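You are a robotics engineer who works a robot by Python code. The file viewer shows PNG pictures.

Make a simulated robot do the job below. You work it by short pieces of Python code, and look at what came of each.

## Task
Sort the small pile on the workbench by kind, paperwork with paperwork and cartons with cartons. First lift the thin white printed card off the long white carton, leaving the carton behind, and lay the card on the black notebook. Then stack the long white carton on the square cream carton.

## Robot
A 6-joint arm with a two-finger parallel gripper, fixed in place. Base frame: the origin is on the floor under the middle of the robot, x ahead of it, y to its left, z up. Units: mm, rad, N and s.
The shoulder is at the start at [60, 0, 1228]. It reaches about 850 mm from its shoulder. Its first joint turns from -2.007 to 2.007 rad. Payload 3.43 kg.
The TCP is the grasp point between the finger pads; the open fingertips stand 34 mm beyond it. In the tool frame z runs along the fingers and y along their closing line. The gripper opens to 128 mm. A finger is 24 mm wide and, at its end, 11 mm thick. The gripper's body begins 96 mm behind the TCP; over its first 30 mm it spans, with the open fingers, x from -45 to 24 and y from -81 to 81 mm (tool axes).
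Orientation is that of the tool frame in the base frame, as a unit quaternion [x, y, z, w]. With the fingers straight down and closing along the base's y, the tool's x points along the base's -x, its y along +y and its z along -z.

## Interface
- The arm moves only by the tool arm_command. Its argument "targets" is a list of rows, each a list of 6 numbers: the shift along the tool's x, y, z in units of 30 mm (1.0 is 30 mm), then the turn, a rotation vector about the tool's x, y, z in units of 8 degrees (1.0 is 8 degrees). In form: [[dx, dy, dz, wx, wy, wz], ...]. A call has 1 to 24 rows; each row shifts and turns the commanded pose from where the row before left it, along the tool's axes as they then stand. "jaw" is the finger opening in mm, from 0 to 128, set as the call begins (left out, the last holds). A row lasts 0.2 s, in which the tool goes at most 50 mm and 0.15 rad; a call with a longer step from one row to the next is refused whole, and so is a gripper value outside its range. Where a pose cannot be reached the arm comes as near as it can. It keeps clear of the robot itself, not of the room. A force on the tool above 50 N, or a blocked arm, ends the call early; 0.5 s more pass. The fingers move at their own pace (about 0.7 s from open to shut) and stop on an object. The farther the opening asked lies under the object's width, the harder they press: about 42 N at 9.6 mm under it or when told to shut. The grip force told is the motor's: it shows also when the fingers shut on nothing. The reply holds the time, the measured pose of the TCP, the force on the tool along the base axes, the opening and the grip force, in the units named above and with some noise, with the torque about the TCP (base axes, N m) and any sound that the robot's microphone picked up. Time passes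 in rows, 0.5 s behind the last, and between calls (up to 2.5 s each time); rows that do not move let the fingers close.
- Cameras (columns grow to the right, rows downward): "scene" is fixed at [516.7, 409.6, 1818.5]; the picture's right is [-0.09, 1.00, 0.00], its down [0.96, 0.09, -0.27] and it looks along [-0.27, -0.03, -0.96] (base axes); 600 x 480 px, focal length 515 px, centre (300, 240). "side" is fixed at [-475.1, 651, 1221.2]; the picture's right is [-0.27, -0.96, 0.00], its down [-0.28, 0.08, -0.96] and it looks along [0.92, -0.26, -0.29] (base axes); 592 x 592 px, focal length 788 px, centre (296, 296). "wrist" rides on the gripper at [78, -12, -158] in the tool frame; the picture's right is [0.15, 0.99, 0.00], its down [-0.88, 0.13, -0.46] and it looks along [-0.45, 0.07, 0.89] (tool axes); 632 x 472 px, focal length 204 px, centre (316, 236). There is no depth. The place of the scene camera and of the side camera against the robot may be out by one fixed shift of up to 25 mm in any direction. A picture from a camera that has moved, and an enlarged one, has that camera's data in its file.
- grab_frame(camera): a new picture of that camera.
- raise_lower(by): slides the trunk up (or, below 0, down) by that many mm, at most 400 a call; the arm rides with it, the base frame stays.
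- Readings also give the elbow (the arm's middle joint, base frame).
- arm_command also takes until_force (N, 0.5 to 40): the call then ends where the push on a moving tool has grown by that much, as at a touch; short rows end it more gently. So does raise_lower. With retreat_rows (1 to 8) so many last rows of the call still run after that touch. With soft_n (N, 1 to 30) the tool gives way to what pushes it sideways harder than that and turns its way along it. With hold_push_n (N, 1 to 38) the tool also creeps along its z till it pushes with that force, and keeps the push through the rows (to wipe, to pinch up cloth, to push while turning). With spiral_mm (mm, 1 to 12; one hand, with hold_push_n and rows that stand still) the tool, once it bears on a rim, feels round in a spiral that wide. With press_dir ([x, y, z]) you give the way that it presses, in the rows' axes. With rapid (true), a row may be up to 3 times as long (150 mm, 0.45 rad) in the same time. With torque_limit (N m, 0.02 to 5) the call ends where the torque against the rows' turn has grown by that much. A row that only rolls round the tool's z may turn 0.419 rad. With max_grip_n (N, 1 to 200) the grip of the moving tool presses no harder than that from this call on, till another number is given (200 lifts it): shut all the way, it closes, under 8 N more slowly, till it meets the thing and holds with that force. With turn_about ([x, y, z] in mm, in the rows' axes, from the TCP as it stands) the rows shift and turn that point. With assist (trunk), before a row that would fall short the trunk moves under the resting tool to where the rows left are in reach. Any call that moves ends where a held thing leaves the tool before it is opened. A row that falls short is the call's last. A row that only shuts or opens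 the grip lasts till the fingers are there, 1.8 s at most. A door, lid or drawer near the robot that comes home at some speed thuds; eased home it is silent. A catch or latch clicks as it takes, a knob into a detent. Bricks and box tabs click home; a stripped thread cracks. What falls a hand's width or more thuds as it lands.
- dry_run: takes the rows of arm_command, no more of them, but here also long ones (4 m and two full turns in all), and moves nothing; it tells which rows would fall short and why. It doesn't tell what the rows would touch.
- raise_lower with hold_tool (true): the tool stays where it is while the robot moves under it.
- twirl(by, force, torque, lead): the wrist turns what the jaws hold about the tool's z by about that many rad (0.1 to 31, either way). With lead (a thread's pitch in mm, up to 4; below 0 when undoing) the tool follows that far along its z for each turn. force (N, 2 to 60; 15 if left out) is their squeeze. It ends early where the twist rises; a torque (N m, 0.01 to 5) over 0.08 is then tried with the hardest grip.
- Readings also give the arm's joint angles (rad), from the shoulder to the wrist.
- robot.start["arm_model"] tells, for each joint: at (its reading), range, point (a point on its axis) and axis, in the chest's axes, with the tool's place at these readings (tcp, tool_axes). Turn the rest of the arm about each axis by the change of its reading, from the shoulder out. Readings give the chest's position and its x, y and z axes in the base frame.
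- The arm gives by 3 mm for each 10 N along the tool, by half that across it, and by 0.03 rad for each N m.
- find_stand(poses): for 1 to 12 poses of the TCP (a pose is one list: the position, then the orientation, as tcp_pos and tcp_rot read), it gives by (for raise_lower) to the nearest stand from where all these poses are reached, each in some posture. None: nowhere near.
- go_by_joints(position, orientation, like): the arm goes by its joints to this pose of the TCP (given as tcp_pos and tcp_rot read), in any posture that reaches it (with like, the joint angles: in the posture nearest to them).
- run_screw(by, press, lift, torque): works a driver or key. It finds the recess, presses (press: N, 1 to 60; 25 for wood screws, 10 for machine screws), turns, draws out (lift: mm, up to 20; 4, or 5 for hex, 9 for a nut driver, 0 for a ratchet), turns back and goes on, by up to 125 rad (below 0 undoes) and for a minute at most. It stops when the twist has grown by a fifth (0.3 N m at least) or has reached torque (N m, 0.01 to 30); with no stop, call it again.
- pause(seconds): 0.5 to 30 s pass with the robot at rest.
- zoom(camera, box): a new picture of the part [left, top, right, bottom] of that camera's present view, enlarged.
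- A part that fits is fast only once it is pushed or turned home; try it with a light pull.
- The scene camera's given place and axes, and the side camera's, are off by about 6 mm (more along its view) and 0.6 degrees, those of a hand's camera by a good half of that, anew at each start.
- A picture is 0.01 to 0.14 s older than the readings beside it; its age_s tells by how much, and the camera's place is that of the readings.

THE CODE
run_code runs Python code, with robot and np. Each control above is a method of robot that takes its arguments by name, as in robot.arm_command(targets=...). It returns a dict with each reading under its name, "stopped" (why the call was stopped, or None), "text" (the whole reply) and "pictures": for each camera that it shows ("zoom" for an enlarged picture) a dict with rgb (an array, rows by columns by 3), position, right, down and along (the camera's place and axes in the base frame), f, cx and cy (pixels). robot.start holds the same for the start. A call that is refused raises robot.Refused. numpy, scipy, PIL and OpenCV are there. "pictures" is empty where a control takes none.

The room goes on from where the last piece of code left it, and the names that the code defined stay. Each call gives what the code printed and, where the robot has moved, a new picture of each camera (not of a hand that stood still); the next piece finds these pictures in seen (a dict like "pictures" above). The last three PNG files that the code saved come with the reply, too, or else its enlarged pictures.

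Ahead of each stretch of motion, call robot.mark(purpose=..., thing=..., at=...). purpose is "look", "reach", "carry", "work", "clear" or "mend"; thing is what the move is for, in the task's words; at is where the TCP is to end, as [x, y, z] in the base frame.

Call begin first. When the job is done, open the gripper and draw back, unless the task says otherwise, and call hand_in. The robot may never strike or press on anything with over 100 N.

Request:
begin()

```text
The code runs in /workdir/runs/start0.
t: 0.0
tcp_pos: [219.4, 328.0, 1211.3]
tcp_rot: [-0.001, 1.0, 0.0, 0.0]
force: [0.1, 0.1, -0.3]
wrist_torque: [0.0, 0.02, -0.02]
width: 128.2
finger_force: 0.2
joint angles: [-1.119, 0.098, 0.0, 1.777, 0.0, 1.267, 1.119]
elbow: [88.3, 60.8, 1520.4]
trunk travel left (down, up): [-908.0, 82.0]
chest position: [0.3, 0.1, 1229.0]
chest axes: [[1.0, 0.0, 0.0], [0.0, 1.0, 0.0], [0.0, 0.0, 1.0]]
at 0 s; pictures: scene, wrist, side
```

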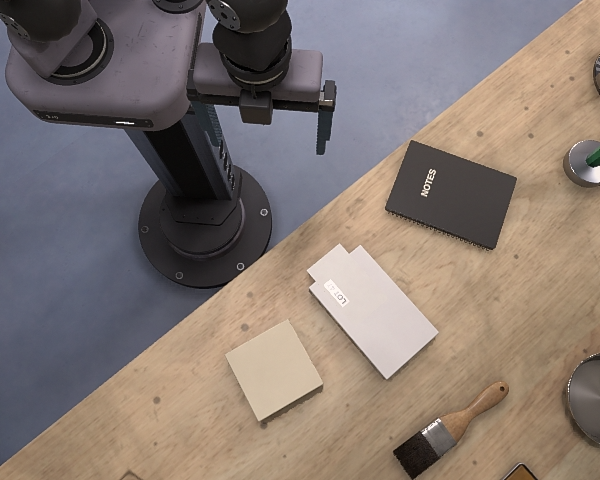

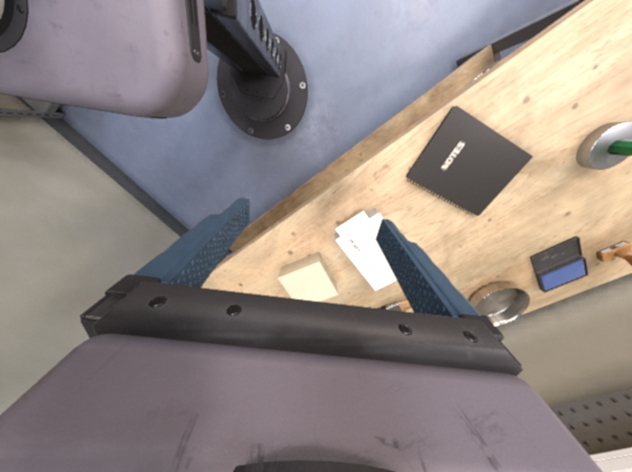

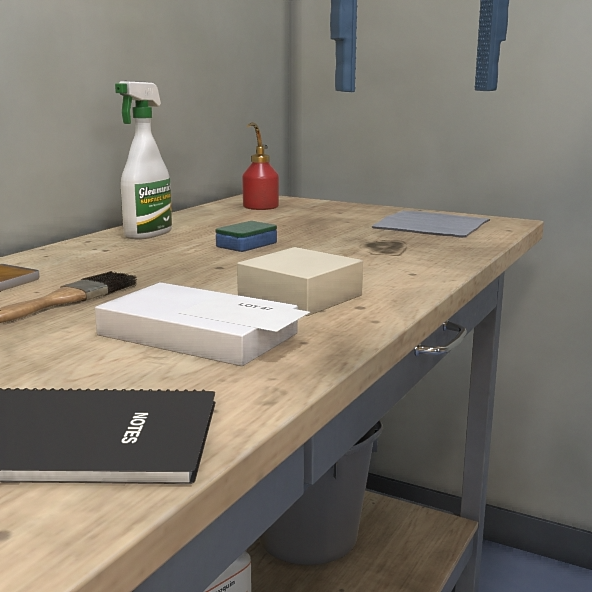

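```python
import json
print({k:v for k,v in robot.start.items() if k not in('pictures','text')})
for k,p in robot.start['pictures'].items():
    print(k,{a:b for a,b in p.items() if a!='rgb'})
z1=robot.zoom(camera='scene',box=[290,230,450,390])
z2=robot.zoom(camera='side',box=[80,230,380,400])
z3=robot.zoom(camera='side',box=[220,270,320,370])
for z in (z1,z2,z3):
    print({a:(b if a!='rgb' else b.shape) for a,b in z['pictures']['zoom'].items()})
```

```text
{'stopped': None, 't': 0.0, 'tcp_pos': [219.4, 328.0, 1211.3], 'tcp_rot': [-0.001, 1.0, 0.0, 0.0], 'force': [0.1, 0.1, -0.3], 'wrist_torque': [0.0, 0.02, -0.02], 'width': 128.2, 'finger_force': 0.2, 'joint angles': [-1.119, 0.098, 0.0, 1.777, 0.0, 1.267, 1.119], 'elbow': [88.3, 60.8, 1520.4], 'trunk travel left (down, up)': [-908.0, 82.0], 'chest position': [0.3, 0.1, 1229.0], 'chest axes': [[1.0, 0.0, 0.0], [0.0, 1.0, 0.0], [0.0, 0.0, 1.0]], 'arm_model': {'at': [-1.11823, 0.09861, 0.0, 1.77622, 0.0, 1.26693, 1.11823], 'range': [[-1.95477, 1.95477], [-0.31416, 2.70526], [0.0, 0.0], [0.03491, 2.56563], [-2.86234, 2.86234], [-2.00713, 2.00713], [-3.00197, 3.00197]], 'point': [[60.0, 0.0, -100.0], [60.0, 0.0, 0.0], [63.8, 7.9, 88.7], [88.0, 57.6, 292.1], [133.0, 150.2, 296.5], [219.0, 327.0, 234.8], [219.0, 327.0, 164.8]], 'axis': [[0.0, 0.0, -1.0], [-0.8993, 0.4372, 0.0], [0.0, 0.0, 0.0], [-0.8993, 0.4372, 0.0], [0.4172, 0.8581, -0.2993], [-0.8993, 0.4372, 0.0], [0.0, -0.0001, -1.0]], 'slides': [False, False, False, False, False, False, False], 'tcp': [219.0, 327.0, -16.2], 'tool_axes': [[-1.0, 0.0, 0.0], [0.0, 1.0, -0.0001], [0.0, -0.0001, -1.0]]}}
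scene {'position': array([ 516.7,  409.6, 1818.5]), 'right': array([-0.0932,  0.9956,  0.    ]), 'down': array([ 0.959 ,  0.0898, -0.2689]), 'along': array([-0.2677, -0.0251, -0.9632]), 'f': 514.7, 'cx': 300.0, 'cy': 240.0, 'age_s': 0.061}
wrist {'position': array([ 140. ,  317.4, 1369.5]), 'right': array([-1.471e-01,  9.891e-01, -5.000e-04]), 'down': array([0.8798, 0.1311, 0.4568]), 'along': array([ 0.4519,  0.0668, -0.8896]), 'f': 204.3, 'cx': 316.0, 'cy': 236.0, 'age_s': 0.018}
side {'position': array([-475.1,  651. , 1221.2]), 'right': array([-0.2734, -0.9619,  0.    ]), 'down': array([-0.2758,  0.0784, -0.958 ]), 'along': array([ 0.9215, -0.2619, -0.2867]), 'f': 788.0, 'cx': 296.0, 'cy': 296.0, 'age_s': 0.061}
{'position': array([ 516.7,  409.6, 1818.5]), 'right': array([-0.0932,  0.9956,  0.    ]), 'down': array([ 0.959 ,  0.0898, -0.2689]), 'along': array([-0.2677, -0.0251, -0.9632]), 'f': 1544.1, 'cx': 90.0, 'cy': 30.0, 'age_s': 0.061, 'rgb': (480, 600, 3)}
{'position': array([-475.1,  651. , 1221.2]), 'right': array([-0.2734, -0.9619,  0.    ]), 'down': array([-0.2758,  0.0784, -0.958 ]), 'along': array([ 0.9215, -0.2619, -0.2867]), 'f': 1554.9, 'cx': 426.2, 'cy': 258.5, 'age_s': 0.061, 'rgb': (592, 592, 3)}
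{'position': array([-475.1,  651. , 1221.2]), 'right': array([-0.2734, -0.9619,  0.    ]), 'down': array([-0.2758,  0.0784, -0.958 ]), 'along': array([ 0.9215, -0.2619, -0.2867]), 'f': 4664.7, 'cx': 449.9, 'cy': 153.9, 'age_s': 0.061, 'rgb': (592, 592, 3)}
at 0 s; pictures: 002_zoom.png, 003_zoom.png, 004_zoom.png
```

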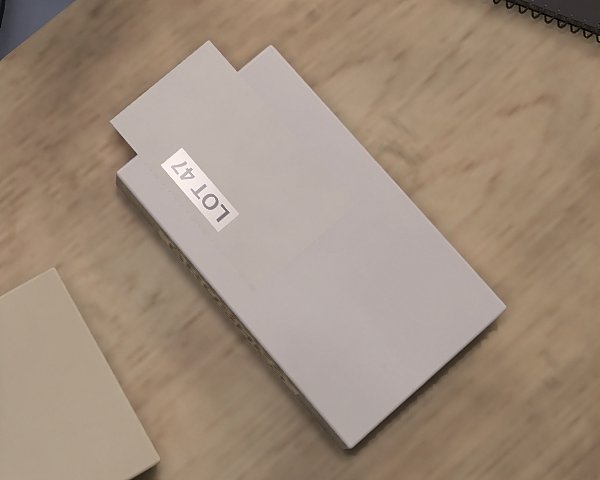

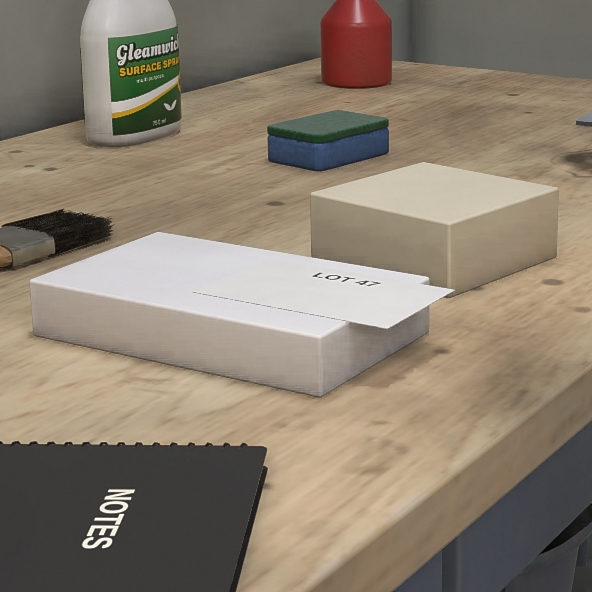

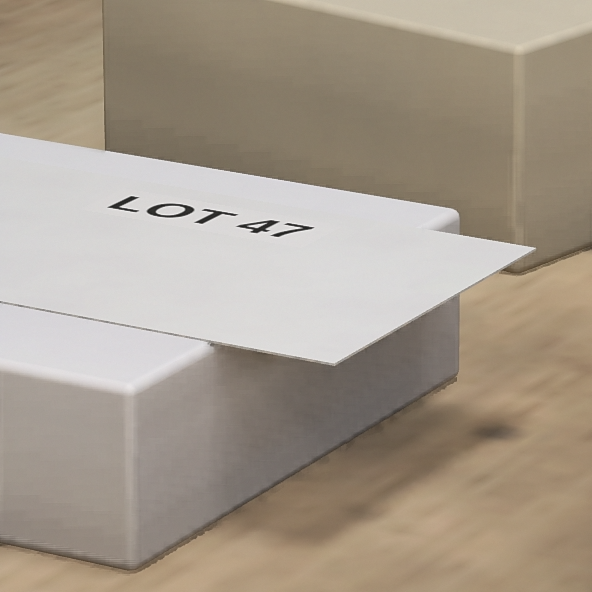

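```python
from PIL import Image
Z1=z1['pictures']['zoom'];Z2=z2['pictures']['zoom'];Z3=z3['pictures']['zoom']
def ray(p,u,v):
    d=p['along']+p['right']*(u-p['cx'])/p['f']+p['down']*(v-p['cy'])/p['f']
    return np.array(p['position'],float),d/np.linalg.norm(d)
def tri(*obs):
    A=np.zeros((3,3));b=np.zeros(3);R=[]
    for p,u,v in obs:
        o,d=ray(p,u,v);M=np.eye(3)-np.outer(d,d);A+=M;b+=M@o;R.append((o,M))
    x=np.linalg.solve(A,b)
    return x,[round(float(np.linalg.norm(M@(x-o))),1) for o,M in R]
def onz(p,u,v,z):
    o,d=ray(p,u,v);return o+d*(z-o[2])/d[2]
def proj(p,x):
    r=np.array(x,float)-p['position'];a=r@p['along']
    return np.array([p['cx']+p['f']*(r@p['right'])/a,p['cy']+p['f']*(r@p['down'])/a])
np.set_printoptions(precision=1,suppress=True)
for n,a,b in [('A',(208,40),(387,328)),('B',(110,121),(454,290)),('C1',(272,45),(321,336)),('C2',(117,174),(428,277)),('C3',(351,447),(160,232)),('C4',(506,308),(31,280))]:
    print(n,*tri((Z1,*a),(Z2,*b)))
Z4=robot.zoom(camera='scene',box=[210,305,340,435])['pictures']['zoom']
Z5=robot.zoom(camera='scene',box=[370,125,530,265])['pictures']['zoom']
Z6=robot.zoom(camera='wrist',box=[265,190,415,310])['pictures']['zoom']
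```

```text
A [275.6 457.5 951. ] [1.6, 1.6]
B [328.9 404.7 951. ] [1.3, 1.3]
C1 [274.7 494.1 950.4] [0.8, 0.8]
C2 [359.  411.5 950.3] [1.3, 1.3]
C3 [496.4 551.2 951. ] [1.4, 1.4]
C4 [413.7 634.2 950.6] [2.1, 2.1]
at 0 s; pictures: 005_zoom.png, 006_zoom.png, 007_zoom.png
```

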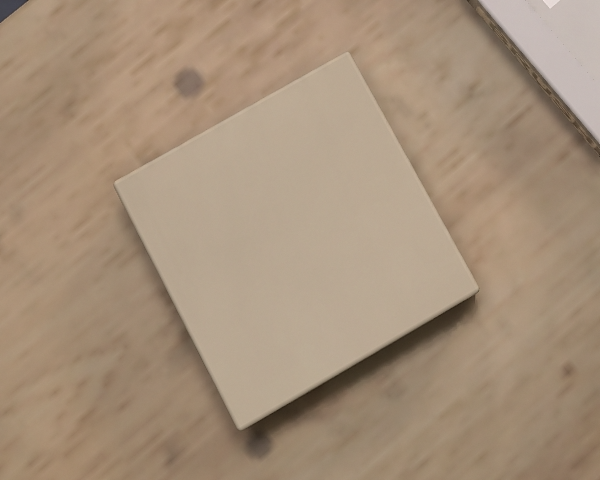

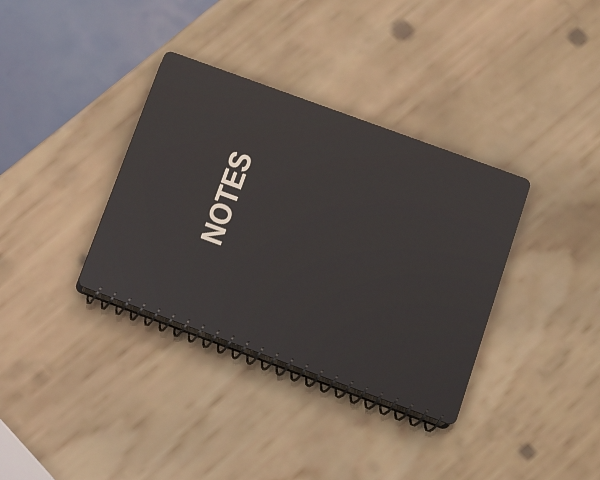

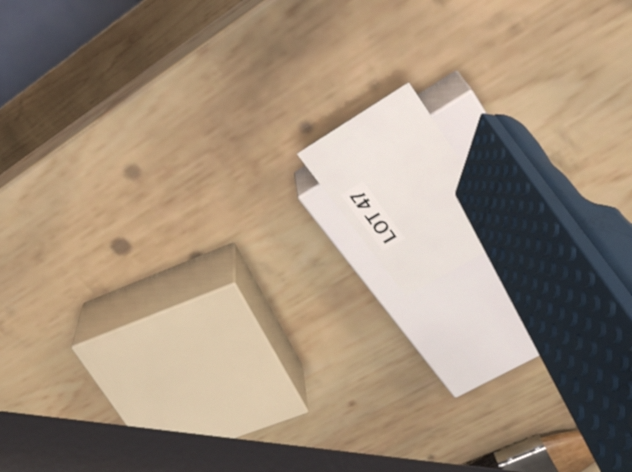

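```python
Z7=robot.zoom(camera='side',box=[320,0,520,130])['pictures']['zoom']
Z8=robot.zoom(camera='side',box=[0,340,240,540])['pictures']['zoom']
Z9=robot.zoom(camera='scene',box=[270,70,370,170])['pictures']['zoom']
for Z in (Z7,Z9):
  for s in (-1,1):
    print([proj(Z,[219.4+dx,328+s*dy,1211.3-34]) for dx in(-12,12) for dy in (64,75)])
```

```text
[array([511.9, 322. ]), array([542.8, 321.4]), array([475.1, 317.8]), array([505.2, 317.3])]
[array([134.6, 328.8]), array([100.5, 329.4]), array([107.5, 324.2]), array([ 74.3, 324.8])]
[array([-203.5,  334.3]), array([-241.8,  331. ]), array([-215.2,  411.4]), array([-253.8,  408. ])]
[array([243.8, 372.6]), array([282.5, 375.9]), array([236.3, 450.4]), array([275.3, 453.8])]
at 0 s; pictures: 008_zoom.png, 009_zoom.png, 010_zoom.png
```

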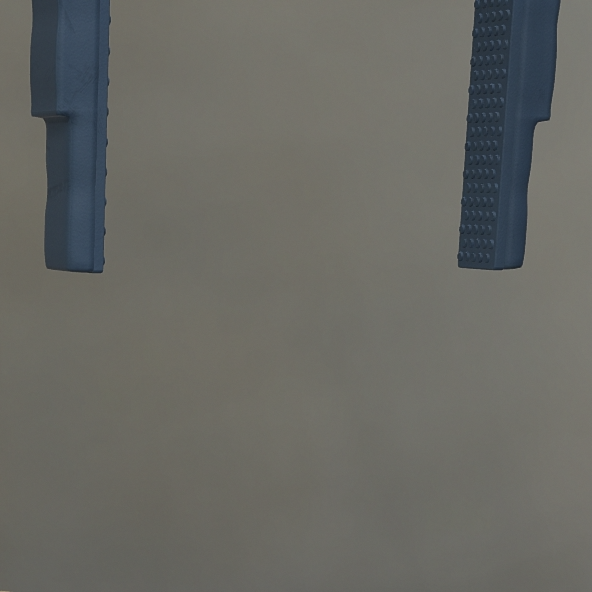

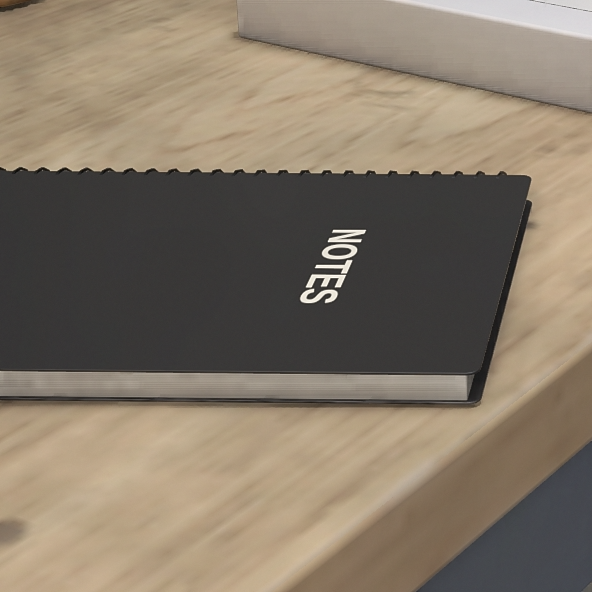

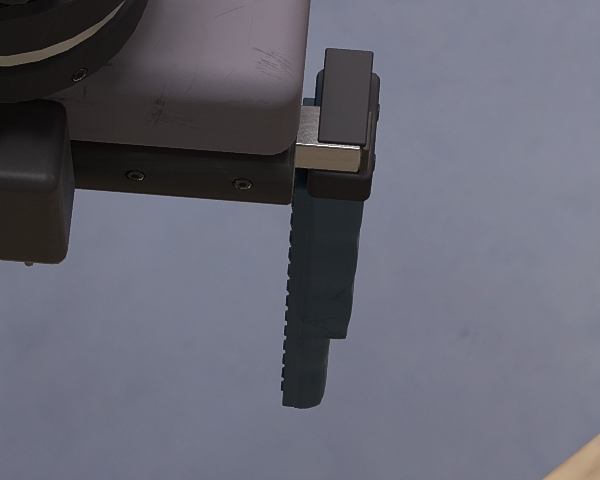

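```python
from scipy.optimize import least_squares
from scipy.spatial.transform import Rotation as Rot
Z10=robot.zoom(camera='wrist',box=[395,95,545,225])['pictures']['zoom']
Z11=robot.zoom(camera='wrist',box=[200,170,420,290])['pictures']['zoom']
for n,a,b,c in [('K1',(349,52),(449,223),0),('K2',(114,183),(558,187),0),('K3',(240,430),(424,162),0),('K4',(479,290),(311,192),0)]:
    print(n,*tri((Z4,*a),(Z2,*b)))
print(tri((Z5,167,50),(Z8,481,373)),tri((Z5,76,286),(Z8,532,176)))
for s in (-1,1):
    print([proj(Z11,[219.4+dx,328+s*dy,1211.3-34]) for dx in(-12,12) for dy in (64,75)])
```

```text
K1 [416.6 381.8 965.6] [1.1, 1.1]
K2 [483.2 284.8 966. ] [1.0, 1.0]
K3 [579.7 351.7 965.9] [1.1, 1.1]
K4 [513.3 448.3 966.3] [1.5, 1.5]
(array([ 51.8, 579.1, 926.9]), [0.6, 0.6]) (array([194.8, 536.6, 926.5]), [1.5, 1.5])
[array([147.4, 147.9]), array([114.3, 143.2]), array([147.1, 212.7]), array([115.7, 208.5])]
[array([515.1, 200. ]), array([545.3, 204.2]), array([496.5, 259.7]), array([525.2, 263.5])]
at 0 s; pictures: 011_zoom.png, 012_zoom.png
```

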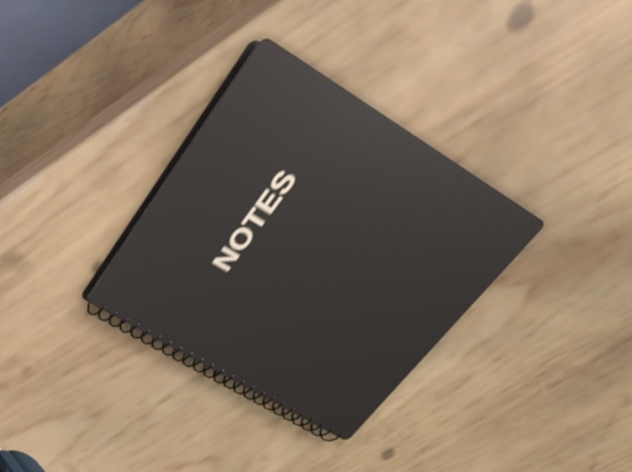

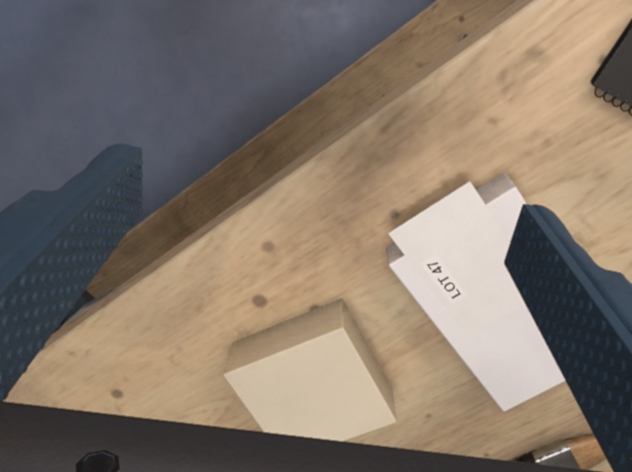

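```python
def pose_of(r): return np.array(r['tcp_pos'],float),Rot.from_quat(r['tcp_rot'])
P0=pose_of(robot.start)
# obs: (cam, picture, pose, name, u, v, sigma_px)
OBS=[]
def add(cam,p,pose,s,**k):
    for n,(u,v) in k.items(): OBS.append((cam,p,pose,n,u,v,s))
add('scene',Z1,P0,1.5,A=(208.5,40),B=(110,121),C1=(272,44),C2=(116,174),C3=(351,447),C4=(507,308))
add('side',Z2,P0,1.5,A=(387,328),B=(454,290),C1=(321,336),C2=(429,277),C3=(160,232),C4=(30,280),K1=(449,223),K2=(559,187),K3=(424,162),K4=(310,192),C1b=(321,397),C4b=(32,335),K2b=(557,256))
add('side',Z3,P0,3,A=(335.5,364),B=(536,248),C1=(132,390),C2=(461,211),C1b=(134,572),C2b=(459,378))
add('scene',Z4,P0,1.5,K1=(349,52),K2=(113,183),K3=(240,431),K4=(480,290))
add('scene',Z5,P0,2,N1=(166,50),N2=(75,287),N3=(456,425),N4=(532,180))
add('side',Z8,P0,2.5,N1=(481,373),N2=(532,176))
add('wrist',Z6,P0,2,A=(409,83),B=(298,154),C1=(471,89),C2=(299,196),C3=(456,397),K1=(236,281),K2=(72,347),K4=(308,409))
add('wrist',Z10,P0,2.5,N1=(265,37),N2=(86,299),N3=(348,441),N4=(545,224))
# finger tip corners: F<sign tool y><sign tool x>
add('wrist',Z11,P0,2,Fmp=(142,149),Fmm=(143,218),Fpp=(524,204),Fpm=(505,262))
add('side',Z7,P0,2,Fmp=(496,269),Fmm=(458,266),Fpp=(103,272))
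add('scene',Z9,P0,2,Fpm=(283,405))
def corrected(cam,p,pose,x):
    q=dict(p)
    if cam=='wrist':
        R=pose[1]; dp=R.apply(x[15:18]); dr=Rot.from_rotvec(R.apply(x[18:21]))
    else:
        i=3 if cam=='scene' else 9
        dp=x[0:3]+x[i:i+3]; dr=Rot.from_rotvec(x[i+3:i+6])
    q['position']=p['position']+dp
    for a in('right','down','along'): q[a]=dr.apply(p[a])
    return q
LEVEL=[['C1','C2','C3','C4'],['A','B'],['K1','K2','K3','K4'],['N1','N2','N3','N4'],['C1b','C2b','C4b','K2b','K1b']]
def BA(verbose=True):
    names=sorted({o[3] for o in OBS if o[3][0]!='F'})
    x0=np.zeros(24+3*len(names)); 
    for i,n in enumerate(names):
        o=[o for o in OBS if o[3]==n][0]; x0[24+3*i:27+3*i]=onz(o[1],o[4],o[5],930)
    sig=np.array([15]*3+[4,4,6]+[.007]*3+[6,4,4]+[.007]*3+[2.5]*3+[.004]*3+[1,.5,.7])
    def pts(x): return {n:x[24+3*i:27+3*i] for i,n in enumerate(names)}
    def res(x):
        P=pts(x); r=list(x[:24]/sig)
        cache={}
        for cam,p,pose,n,u,v,s in OBS:
            if n[0]=='F':
                sy=1 if n[1]=='p' else -1; sx=1 if n[2]=='p' else -1
                w=pose[2] if len(pose)>2 else 128
                X=pose[0]+pose[1].apply([sx*(12+x[22]),sy*(w/2+1.5+x[21]),34+x[23]])
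            else: X=P[n]
            if id(p) not in cache: cache[id(p)]=corrected(cam,p,pose,x)
            r+=list((proj(cache[id(p)],X)-[u,v])/s)
        for L in LEVEL:
            L=[n for n in L if n in P]
            for n in L[1:]: r.append((P[n][2]-P[L[0]][2])/.3)
        for n in P:
            if n.endswith('b') and n[:-1] in P: r+=list((P[n][:2]-P[n[:-1]][:2])/.3)
        return np.array(r)
    s=least_squares(res,x0,x_scale=np.r_[sig,np.ones(3*len(names))])
    C=np.linalg.inv(s.jac.T@s.jac); sd=np.sqrt(np.diag(C)); P=pts(s.x)
    if verbose:
        print('cost',2*s.cost,len(s.fun)-len(s.x))
        print('shift',s.x[:3],'scene',s.x[3:6],np.degrees(s.x[6:9]),'side',s.x[9:12],np.degrees(s.x[12:15]),'wrist',s.x[15:18],np.degrees(s.x[18:21]),'finger',s.x[21:24])
        for n in names: print(n,P[n],pts(sd)[n])
        for i,o in enumerate(OBS):
            e=s.fun[24+2*i:26+2*i]
            if np.abs(e).max()>1.8: print('big',o[0],o[3],e*o[6])
    return s.x,P
X,P=BA()
def dd(a,b): v=P[b]-P[a]; print(a,b,round(np.linalg.norm(v[:2]),1),round(np.degrees(np.arctan2(v[1],v[0])),1))
for a,b in [('B','A'),('C2','C1'),('C3','C4'),('C1','C4'),('C2','C3'),('K1','K4'),('K2','K3'),('K2','K1'),('N1','N4'),('N2','N3'),('N2','N1')]: dd(a,b)
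```

```text
cost 28.026965805937095 77
shift [ 10.2  -8.4 -13.2] scene [ 1.  -2.3  1.7] [-0.2  0.1 -0.4] side [-0.7  1.8 -1.7] [-0.2  0.2 -0.4] wrist [ 0.5 -0.6  3.1] [ 0.1 -0.2 -0.1] finger [-0.   0.  -0.3]
A [282.9 445.3 933.5] [1.2 0.9 1.9]
B [336.3 391.7 933.5] [1.4 0.9 1.9]
C1 [281.9 482.  932.5] [1.2 1.1 2. ]
C1b [281.9 482.  898.4] [1.3 1.1 2.2]
C2 [365.8 397.8 932.4] [1.5 0.9 2. ]
C2b [365.8 397.8 898.3] [1.5 0.9 2.2]
C3 [506.  537.8 932.5] [2.2 1.7 2. ]
C4 [423.2 622.6 932.5] [1.9 2.1 2. ]
C4b [423.2 622.7 898.5] [1.9 2.1 2.2]
K1 [424.1 368.1 947.3] [1.8 1.  2.1]
K2 [490.9 269.5 947.3] [2.2 1.2 2.1]
K2b [490.9 269.5 898.5] [2.2 1.2 2.2]
K3 [588.9 336.7 947.3] [2.8 1.3 2.1]
K4 [522.1 434.6 947.3] [2.3 1.3 2.1]
N1 [ 58.9 568.6 910.4] [1.5 1.6 2.2]
N2 [201.9 525.  910.3] [1.3 1.4 2.2]
N3 [262.5 726.9 910.4] [1.6 2.6 2.2]
N4 [120.2 770.3 910.4] [1.7 2.7 2.2]
B A 75.7 134.9
C2 C1 118.9 134.9
C3 C4 118.5 134.3
C1 C4 199.4 44.9
C2 C3 198.1 45.0
K1 K4 118.4 34.2
K2 K3 118.9 34.4
K2 K1 119.1 124.1
N1 N4 210.7 73.1
N2 N3 210.7 73.3
N2 N1 149.5 163.0
at 0 s; pictures: none, as the robot has not moved
```

```python
cZ2=corrected('side',Z2,P0,X); cZ1=corrected('scene',Z1,P0,X)
far=onz(cZ2,192,293,933.2); print(far,np.linalg.norm(far-P['A']))
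def Rdown(yaw): return Rot.from_euler('z',yaw,degrees=True)*Rot.from_quat([0,1,0,0])
last=robot.start
def rows_from(poses,start):
    p,R=start; rows=[]
    for q,S in poses:
        rows.append(list(R.inv().apply(q-p)/30)+list(np.degrees((R.inv()*S).as_rotvec())/8)); p,R=q,S
    return [[float(a) for a in r] for r in rows]
def bez(pts,t):
    pts=[np.array(p,float) for p in pts]
    while len(pts)>1: pts=[a*(1-t)+b*t for a,b in zip(pts,pts[1:])]
    return pts[0]
def path(start,ctrl,Rend,n,rot_span=(0,1)):
    pts=[start[0]]+list(ctrl); ts=np.linspace(0,1,400); C=np.array([bez(pts,t) for t in ts])
    L=np.r_[0,np.cumsum(np.linalg.norm(np.diff(C,axis=0),axis=1))]; L/=L[-1]
    rv=(start[1].inv()*Rend).as_rotvec(); out=[]
    for i in range(1,n+1):
        s=(1-np.cos(np.pi*i/n))/2
        a=np.clip((s-rot_span[0])/(rot_span[1]-rot_span[0]),0,1)
        out.append((bez(pts,np.interp(s,L,ts)),start[1]*Rot.from_rotvec(rv*a)))
    return out
def show(r): print({k:r[k] for k in r if k in('t','tcp_pos','tcp_rot','force','wrist_torque','width','finger_force','stopped','joint angles','chest position') or 'sound' in k or 'mean' in k})
def steps(rows): a=np.array(rows); print('max step',np.linalg.norm(a[:,:3],axis=1).max()*30,np.radians(np.linalg.norm(a[:,3:],axis=1).max()*8))
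u=np.array([np.cos(np.radians(44.9)),np.sin(np.radians(44.9)),0])
G=(P['A']+P['B'])/2+10*u; G[2]=961
un=np.array([np.cos(np.radians(73.2)),np.sin(np.radians(73.2)),0])
NC=(P['N1']+P['N2']+P['N3']+P['N4'])/4; CC=(P['C1']+P['C2']+P['C3']+P['C4'])/4; KC=(P['K1']+P['K2']+P['K3']+P['K4'])/4
print(G,NC,CC,KC)
H=G.copy();H[2]=1000
rows=rows_from(path(P0,[H+[0,0,90],H],Rdown(44.9),10),P0); steps(rows)
print(robot.dry_run(targets=rows)['text'])
for off in (53,63,70):
    T=NC-off*un; T[2]=946
    print(T,robot.dry_run(targets=rows_from([(H,Rdown(44.9)),(G,Rdown(44.9)),(H,Rdown(44.9)),(T+[0,0,40],Rdown(73.2)),(T,Rdown(73.2))],P0))['text'])
```

```text
[371.4 535.9 933.2] 126.67521223191561
[316.7 425.5 961. ] [160.9 647.7 910.4] [394.2 510.  932.5] [506.5 352.2 947.3]
max step 40.01466170744969 0.1207720048291494
every row is in reach
[145.6 597.  946. ] every row is in reach
[142.7 587.4 946. ] every row is in reach
[140.6 580.7 946. ] every row is in reach
at 0 s; pictures: scene, wrist, side
```

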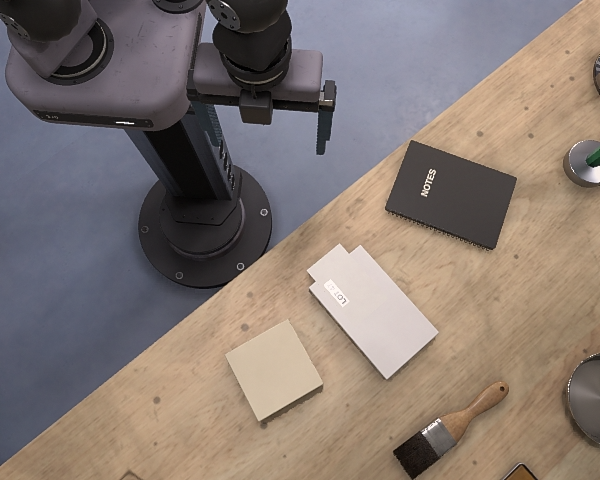

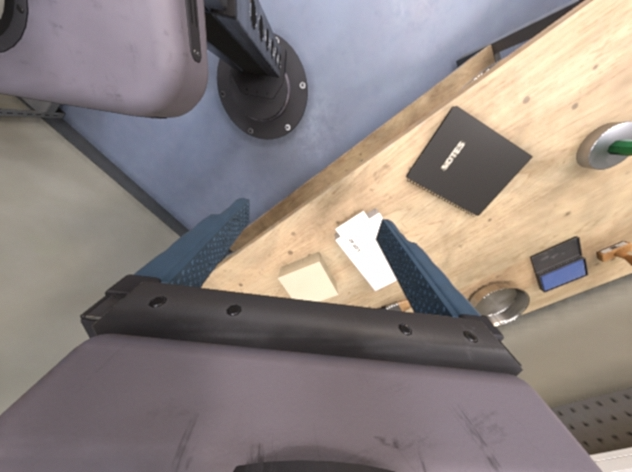

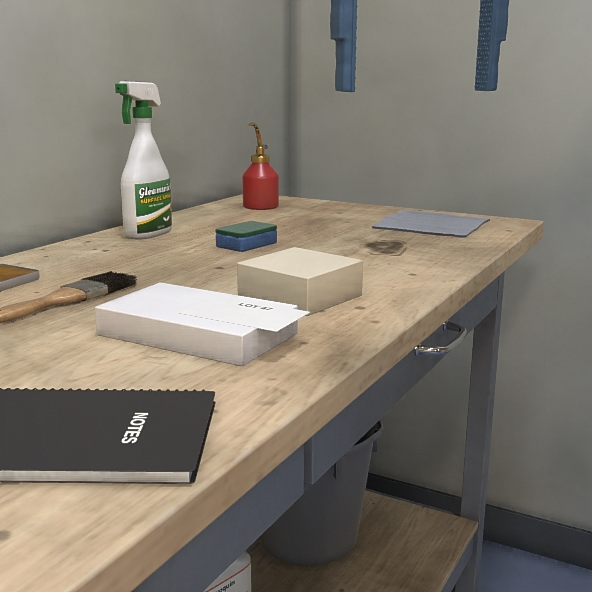

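```python
H[2]=985
robot.mark(purpose='reach',thing='thin white printed card',at=[float(a) for a in G])
rows=rows_from(path(P0,[H+[0,0,100],H],Rdown(44.9),11,(0,.92)),P0); steps(rows)
last=robot.arm_command(targets=rows,jaw=90); show(last)
P1=pose_of(last)+(last['width'],)
W1=robot.zoom(camera='wrist',box=[230,150,410,285])['pictures']['zoom']
S1=robot.zoom(camera='side',box=[220,260,330,370])['pictures']['zoom']
E1=robot.zoom(camera='scene',box=[290,230,450,390])['pictures']['zoom']
def predict(cam,p,pose,names):
    q=corrected(cam,p,pose,X)
    print(cam,{n:tuple(np.round(proj(q,P[n]),1).tolist()) for n in names})
    print({'F'+a+b:tuple(np.round(proj(q,pose[0]+pose[1].apply([sx*(12+X[22]),sy*(pose[2]/2+1.5+X[21]),34+X[23]])),1).tolist()) for a,sy in(('p',1),('m',-1)) for b,sx in(('p',1),('m',-1))})
predict('wrist',W1,P1,['A','B','C1','C2','C1b','C2b']);predict('side',S1,P1,['A','B','C1','C2'])
```

```text
max step 38.7011899353777 0.12091390953493665
{'stopped': None, 't': 2.7, 'tcp_pos': [316.4, 424.7, 985.6], 'tcp_rot': [-0.383, 0.924, 0.001, -0.001], 'force': [-0.4, -0.7, -0.2], 'wrist_torque': [0.02, 0.01, -0.05], 'width': 90.1, 'finger_force': 0.1, 'joint angles': [-1.028, 0.82, 0.0, 1.45, 0.002, 0.869, 0.241], 'chest position': [0.3, -0.0, 1229.0]}
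wrist {'A': (425.5, 211.1), 'B': (179.1, 175.1), 'C1': (487.2, 293.8), 'C2': (121.6, 243.1), 'C1b': (466.1, 252.4), 'C2b': (143.2, 206.2)}
{'Fpp': (466.7, 228.3), 'Fpm': (446.3, 302.8), 'Fmp': (136.6, 180.9), 'Fmm': (133.1, 260.1)}
side {'A': (304.2, 384.2), 'B': (486.7, 279.0), 'C1': (119.8, 408.0), 'C2': (418.3, 245.0)}
{'Fpp': (295.3, 307.4), 'Fpm': (187.2, 288.3), 'Fmp': (519.3, 186.0), 'Fmm': (417.9, 169.9)}
at 3 s; pictures: scene, wrist, side, 019_zoom.png, 020_zoom.png, 021_zoom.png
```

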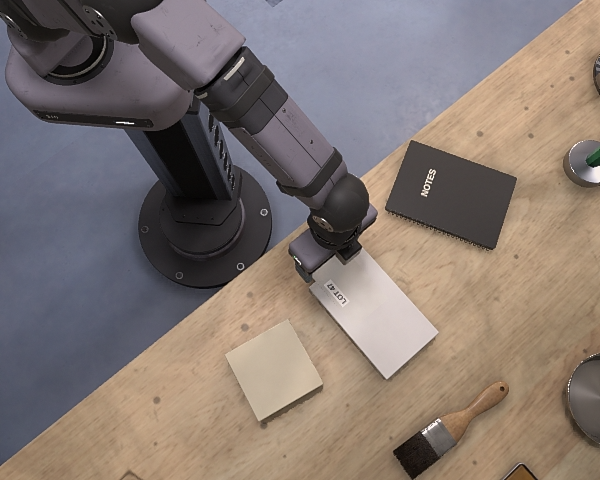

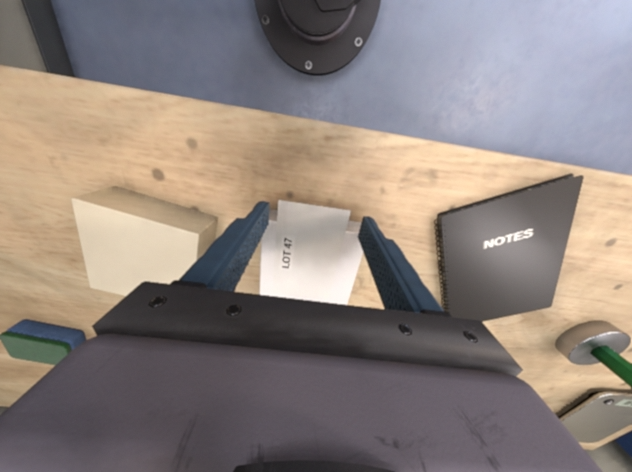

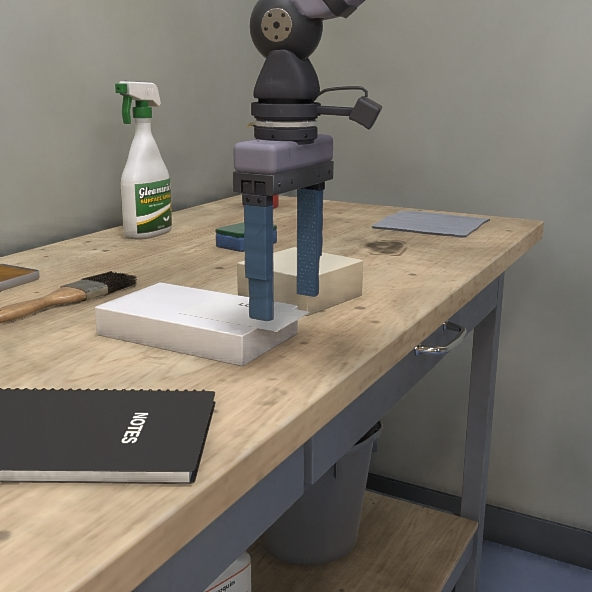

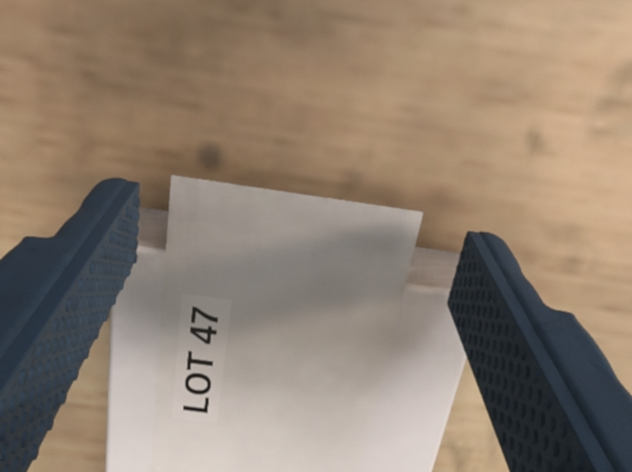

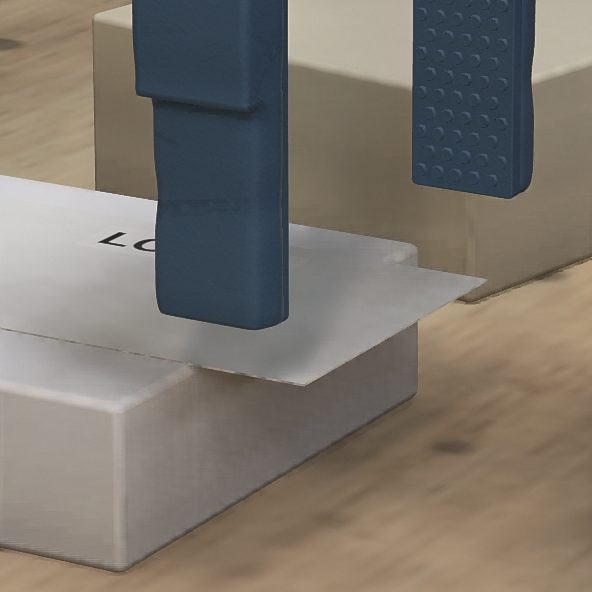

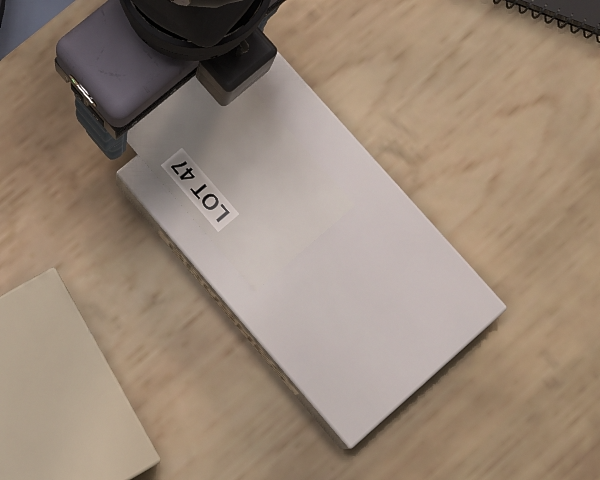

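```python
add('wrist',W1,P1,1.5,A=(423,211.5),B=(171,175),Fpp=(468,231),Fpm=(447,304),Fmp=(139,182),Fmm=(136,260))
add('side',S1,P1,2,A=(304,385),B=(488,279.5),Fpp=(289,319),Fmp=(513,198),Fmm=(412,183))
W1f=seen['wrist']
add('wrist',W1f,P1,1,N1=(583,176),N2=(441,215),N4=(553,306),K2=(73,198),K1=(199,234),K3=(90,287))
X,P=BA()
for a,b in [('B','A'),('C2','C1'),('C3','C4'),('C1','C4'),('C2','C3'),('K1','K4'),('N1','N4')]: dd(a,b)
for n in ['A','B','C1','C2']: print(n,P1[1].inv().apply(P[n]-P1[0]))
```

```text
cost 51.937238679038 111
shift [ 10.8  -8.9 -15. ] scene [-1.7 -1.   1.4] [-0.3  0.1 -0.4] side [ 5.6  0.4 -1.7] [-0.2  0.1 -0.5] wrist [ 0.9 -0.6  4.6] [ 0.2 -0.5 -0.1] finger [-0.5 -0.1 -0.4]
A [283.8 443.7 935.8] [0.4 0.3 0.8]
B [337.3 390.1 935.8] [0.5 0.3 0.8]
C1 [282.5 480.2 935.1] [0.8 0.4 0.8]
C1b [282.5 480.2 901.4] [0.8 0.4 0.9]
C2 [365.9 396.5 935. ] [0.8 0.5 0.8]
C2b [365.9 396.5 901.3] [0.9 0.5 0.9]
C3 [505.4 535.4 935.1] [1.1 0.8 0.9]
C4 [423.3 619.4 935.1] [1.1 0.7 0.9]
C4b [423.3 619.5 901.4] [1.1 0.7 0.9]
K1 [423.9 366.7 950. ] [0.8 0.6 1. ]
K2 [490.1 268.9 950. ] [1.  0.8 1. ]
K2b [490.2 268.9 901.4] [1.  0.8 0.9]
K3 [587.9 335.1 950. ] [1.2 0.9 1. ]
K4 [521.3 432.9 950. ] [1.  0.7 1. ]
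N1 [ 62.  566.7 912.6] [0.9 0.8 0.9]
N2 [203.  522.7 912.5] [0.8 0.7 1. ]
N3 [263.5 723.4 912.6] [1.2 1.2 1. ]
N4 [121.8 766.1 912.6] [1.1 1.3 1. ]
B A 75.8 134.9
C2 C1 118.2 134.9
C3 C4 117.5 134.3
C1 C4 198.1 44.7
C2 C3 196.8 44.9
K1 K4 117.8 34.2
N1 N4 208.1 73.3
A [ 9.6 36.4 49.9]
B [  9.7 -39.4  49.8]
C1 [-15.3  63.1  50.7]
C2 [-15.1 -55.1  50.4]
at 3 s; pictures: none, as the robot has not moved
```

```python
cur=pose_of(last)
G=cur[0]+cur[1].apply([0.2,-1.5,21.3])
robot.mark(purpose='reach',thing='thin white printed card',at=[float(a) for a in G])
rows=rows_from(path(cur,[G],Rdown(44.9),4),cur)
last=robot.arm_command(targets=rows,until_force=4); show(last)
if last['stopped'] is None:
    last=robot.arm_command(targets=[[0]*6]*2,jaw=71,max_grip_n=3); show(last); print(last['text'])
P2=pose_of(last)+(last['width'],)
W2=robot.zoom(camera='wrist',box=[230,150,410,285])['pictures']['zoom']
S2=robot.zoom(camera='side',box=[220,260,330,370])['pictures']['zoom']
```

```text
{'stopped': None, 't': 4.1, 'tcp_pos': [317.2, 423.7, 964.9], 'tcp_rot': [-0.382, 0.924, 0.001, 0.0], 'force': [0.3, -0.1, -0.9], 'wrist_torque': [0.0, -0.04, -0.02], 'width': 90.1, 'finger_force': 0.1, 'joint angles': [-1.023, 0.862, 0.0, 1.452, 0.002, 0.827, 0.237], 'chest position': [0.3, 0.2, 1229.0]}
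{'stopped': None, 't': 6.0, 'tcp_pos': [317.4, 423.6, 964.9], 'tcp_rot': [-0.382, 0.924, 0.001, 0.0], 'force': [-0.1, 0.9, -0.2], 'mean force': [0.08, 0.09, -0.01], 'wrist_torque': [0.02, -0.01, 0.02], 'width': 75.5, 'finger_force': 4.8, 'joint angles': [-1.023, 0.862, 0.0, 1.452, 0.002, 0.827, 0.237], 'chest position': [0.3, 0.1, 1229.0]}
t: 6.0
tcp_pos: [317.4, 423.6, 964.9]
tcp_rot: [-0.382, 0.924, 0.001, 0.0]
force: [-0.1, 0.9, -0.2]
mean force: [0.08, 0.09, -0.01]
wrist_torque: [0.02, -0.01, 0.02]
width: 75.5
finger_force: 4.8
joint angles: [-1.023, 0.862, 0.0, 1.452, 0.002, 0.827, 0.237]
elbow: [186.9, 214.6, 1394.5]
joints allow a turn about the tool's z of: [2.618, -3.142]
trunk travel left (down, up): [-908.0, 82.0]
chest position: [0.3, 0.1, 1229.0]
chest axes: [[1.0, 0.0, 0.0], [0.0, 1.0, 0.0], [0.0, 0.0, 1.0]]
at 6 s; pictures: scene, wrist, side, 025_zoom.png, 026_zoom.png
```

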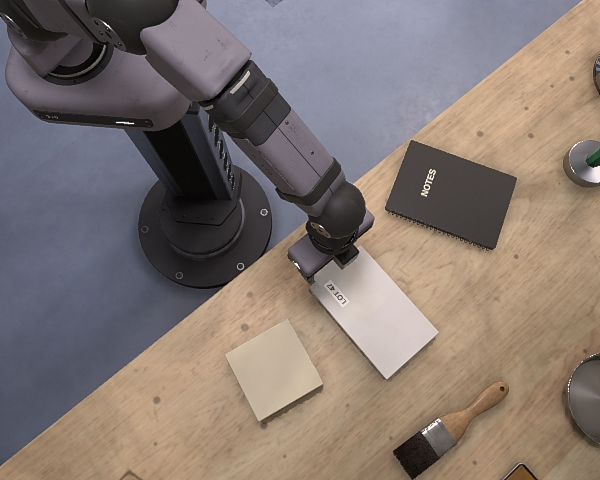

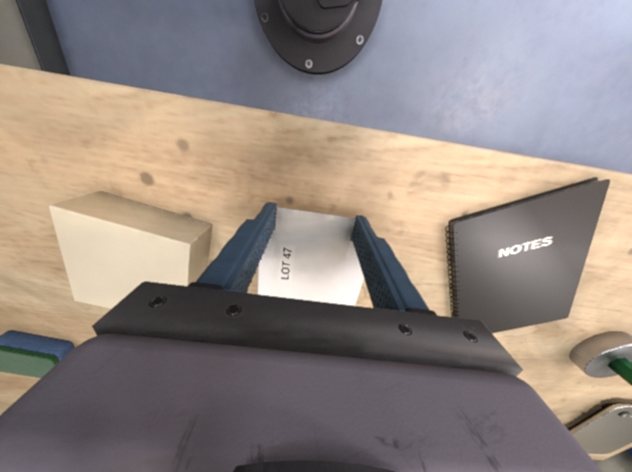

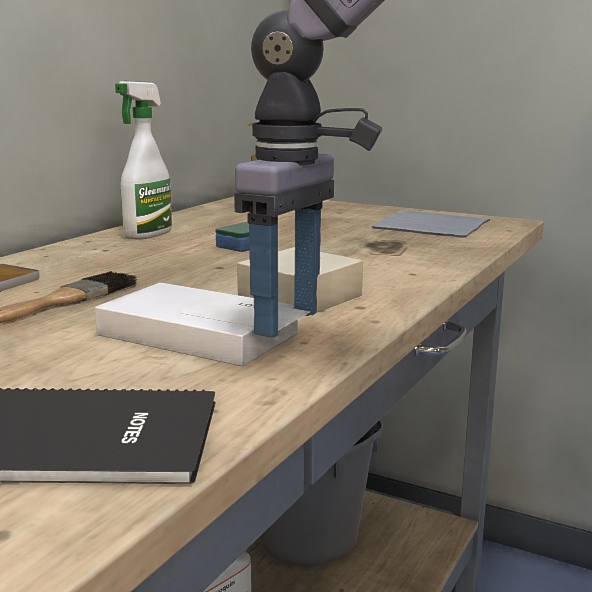

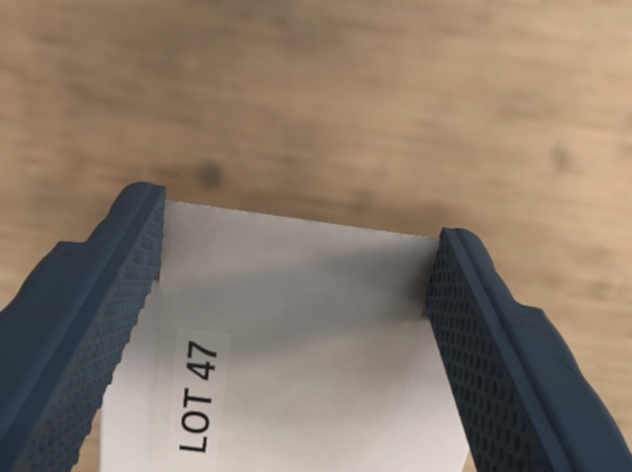

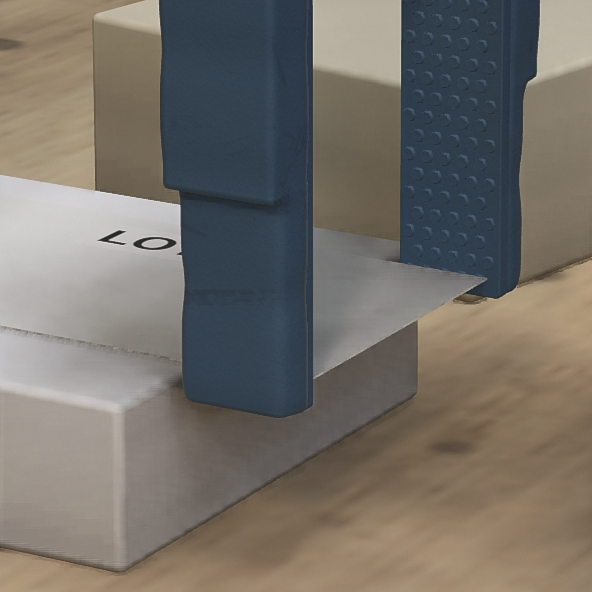

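```python
NC=(P['N1']+P['N2']+P['N3']+P['N4'])/4
T=NC-60*un; T[2]=912.6+33.6+0.8
robot.mark(purpose='carry',thing='thin white printed card',at=[float(a) for a in T])
cur=pose_of(last)
rows=rows_from(path(cur,[cur[0]+[0,0,32]],cur[1],4),cur)
last=robot.arm_command(targets=rows); show(last)
P3=pose_of(last)+(last['width'],)
W3=robot.zoom(camera='wrist',box=[230,150,410,285])['pictures']['zoom']
S3=robot.zoom(camera='side',box=[140,220,340,380])['pictures']['zoom']
```

```text
{'stopped': None, 't': 7.1, 'tcp_pos': [317.4, 422.4, 996.2], 'tcp_rot': [-0.382, 0.924, 0.001, 0.001], 'force': [-0.5, -0.5, -1.0], 'wrist_torque': [-0.01, -0.02, 0.02], 'width': 75.6, 'finger_force': 4.8, 'joint angles': [-1.025, 0.796, 0.0, 1.454, 0.002, 0.89, 0.239], 'chest position': [0.2, -0.0, 1229.0]}
at 7 s; pictures: scene, wrist, side, 029_zoom.png, 030_zoom.png
```

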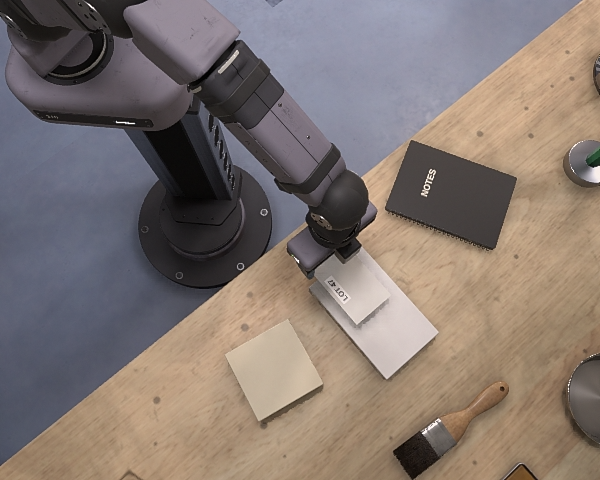

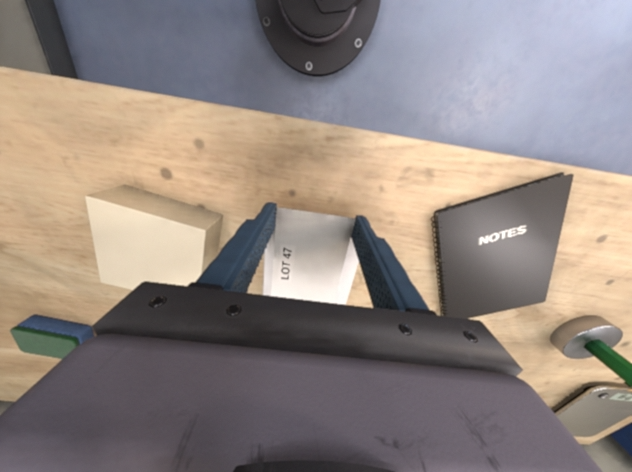

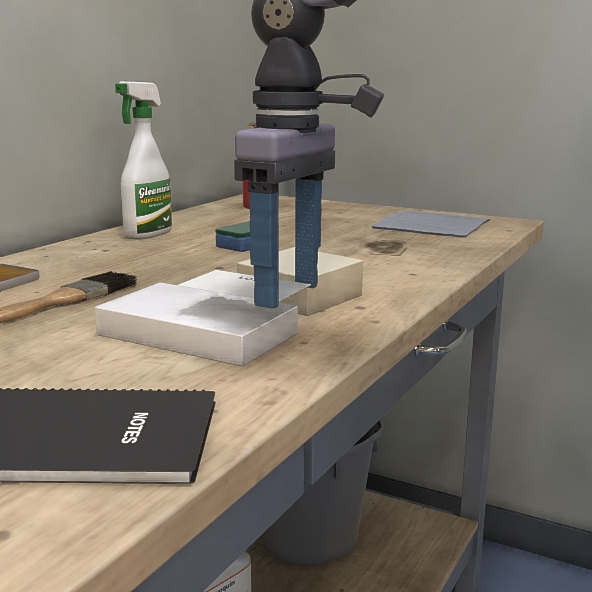

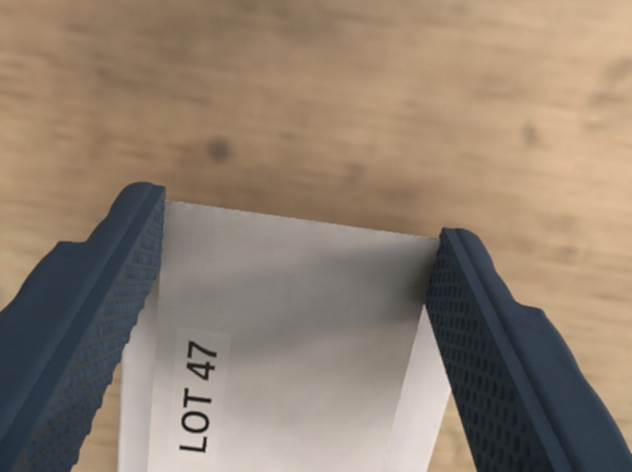

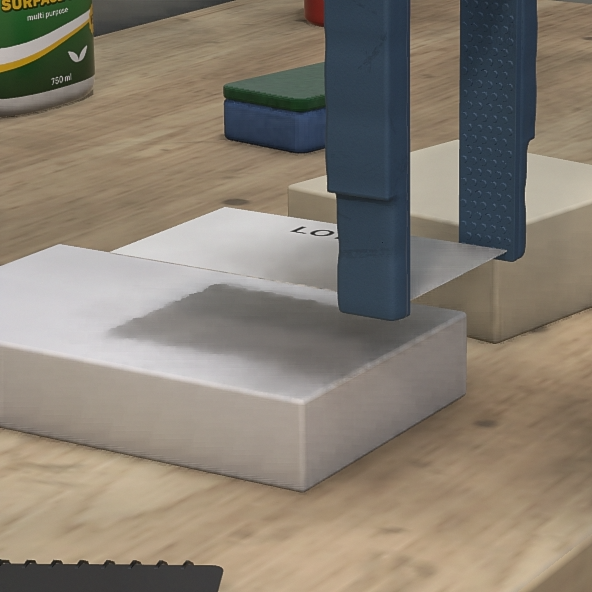

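```python
cur=pose_of(last)
T1=T+[0,0,8]
rows=rows_from(path(cur,[cur[0]+[-40,40,15],T1+[0,0,60],T1],Rdown(73.3),12,(0,.92)),cur); steps(rows)
last=robot.arm_command(targets=rows); show(last)
if last['stopped'] is None:
    cur=pose_of(last)
    rows=rows_from(path(cur,[np.r_[cur[0][:2],T[2]-0.5]],cur[1],4),cur)
    last=robot.arm_command(targets=rows,until_force=2.5); show(last)
P4=pose_of(last)+(last['width'],)
S4=robot.zoom(camera='side',box=[0,330,230,520])['pictures']['zoom']
S4b=robot.zoom(camera='side',box=[80,380,180,480])['pictures']['zoom']
```

```text
max step 33.54055473262757 0.06966892668059516
{'stopped': 'stopped in row 11: the held thing left the tool; the commanded pose is now the measured one', 't': 9.5, 'tcp_pos': [147.5, 586.8, 964.4], 'tcp_rot': [-0.596, 0.803, -0.004, 0.0], 'force': [1.1, 0.6, -0.5], 'wrist_torque': [-0.04, -0.05, -0.02], 'width': 71.5, 'finger_force': 0.1, 'joint angles': [-1.426, 1.297, 0.0, 0.585, -0.003, 1.267, 0.15], 'chest position': [0.2, 0.2, 1229.0]}
at 10 s; pictures: scene, wrist, side, 033_zoom.png, 034_zoom.png
```

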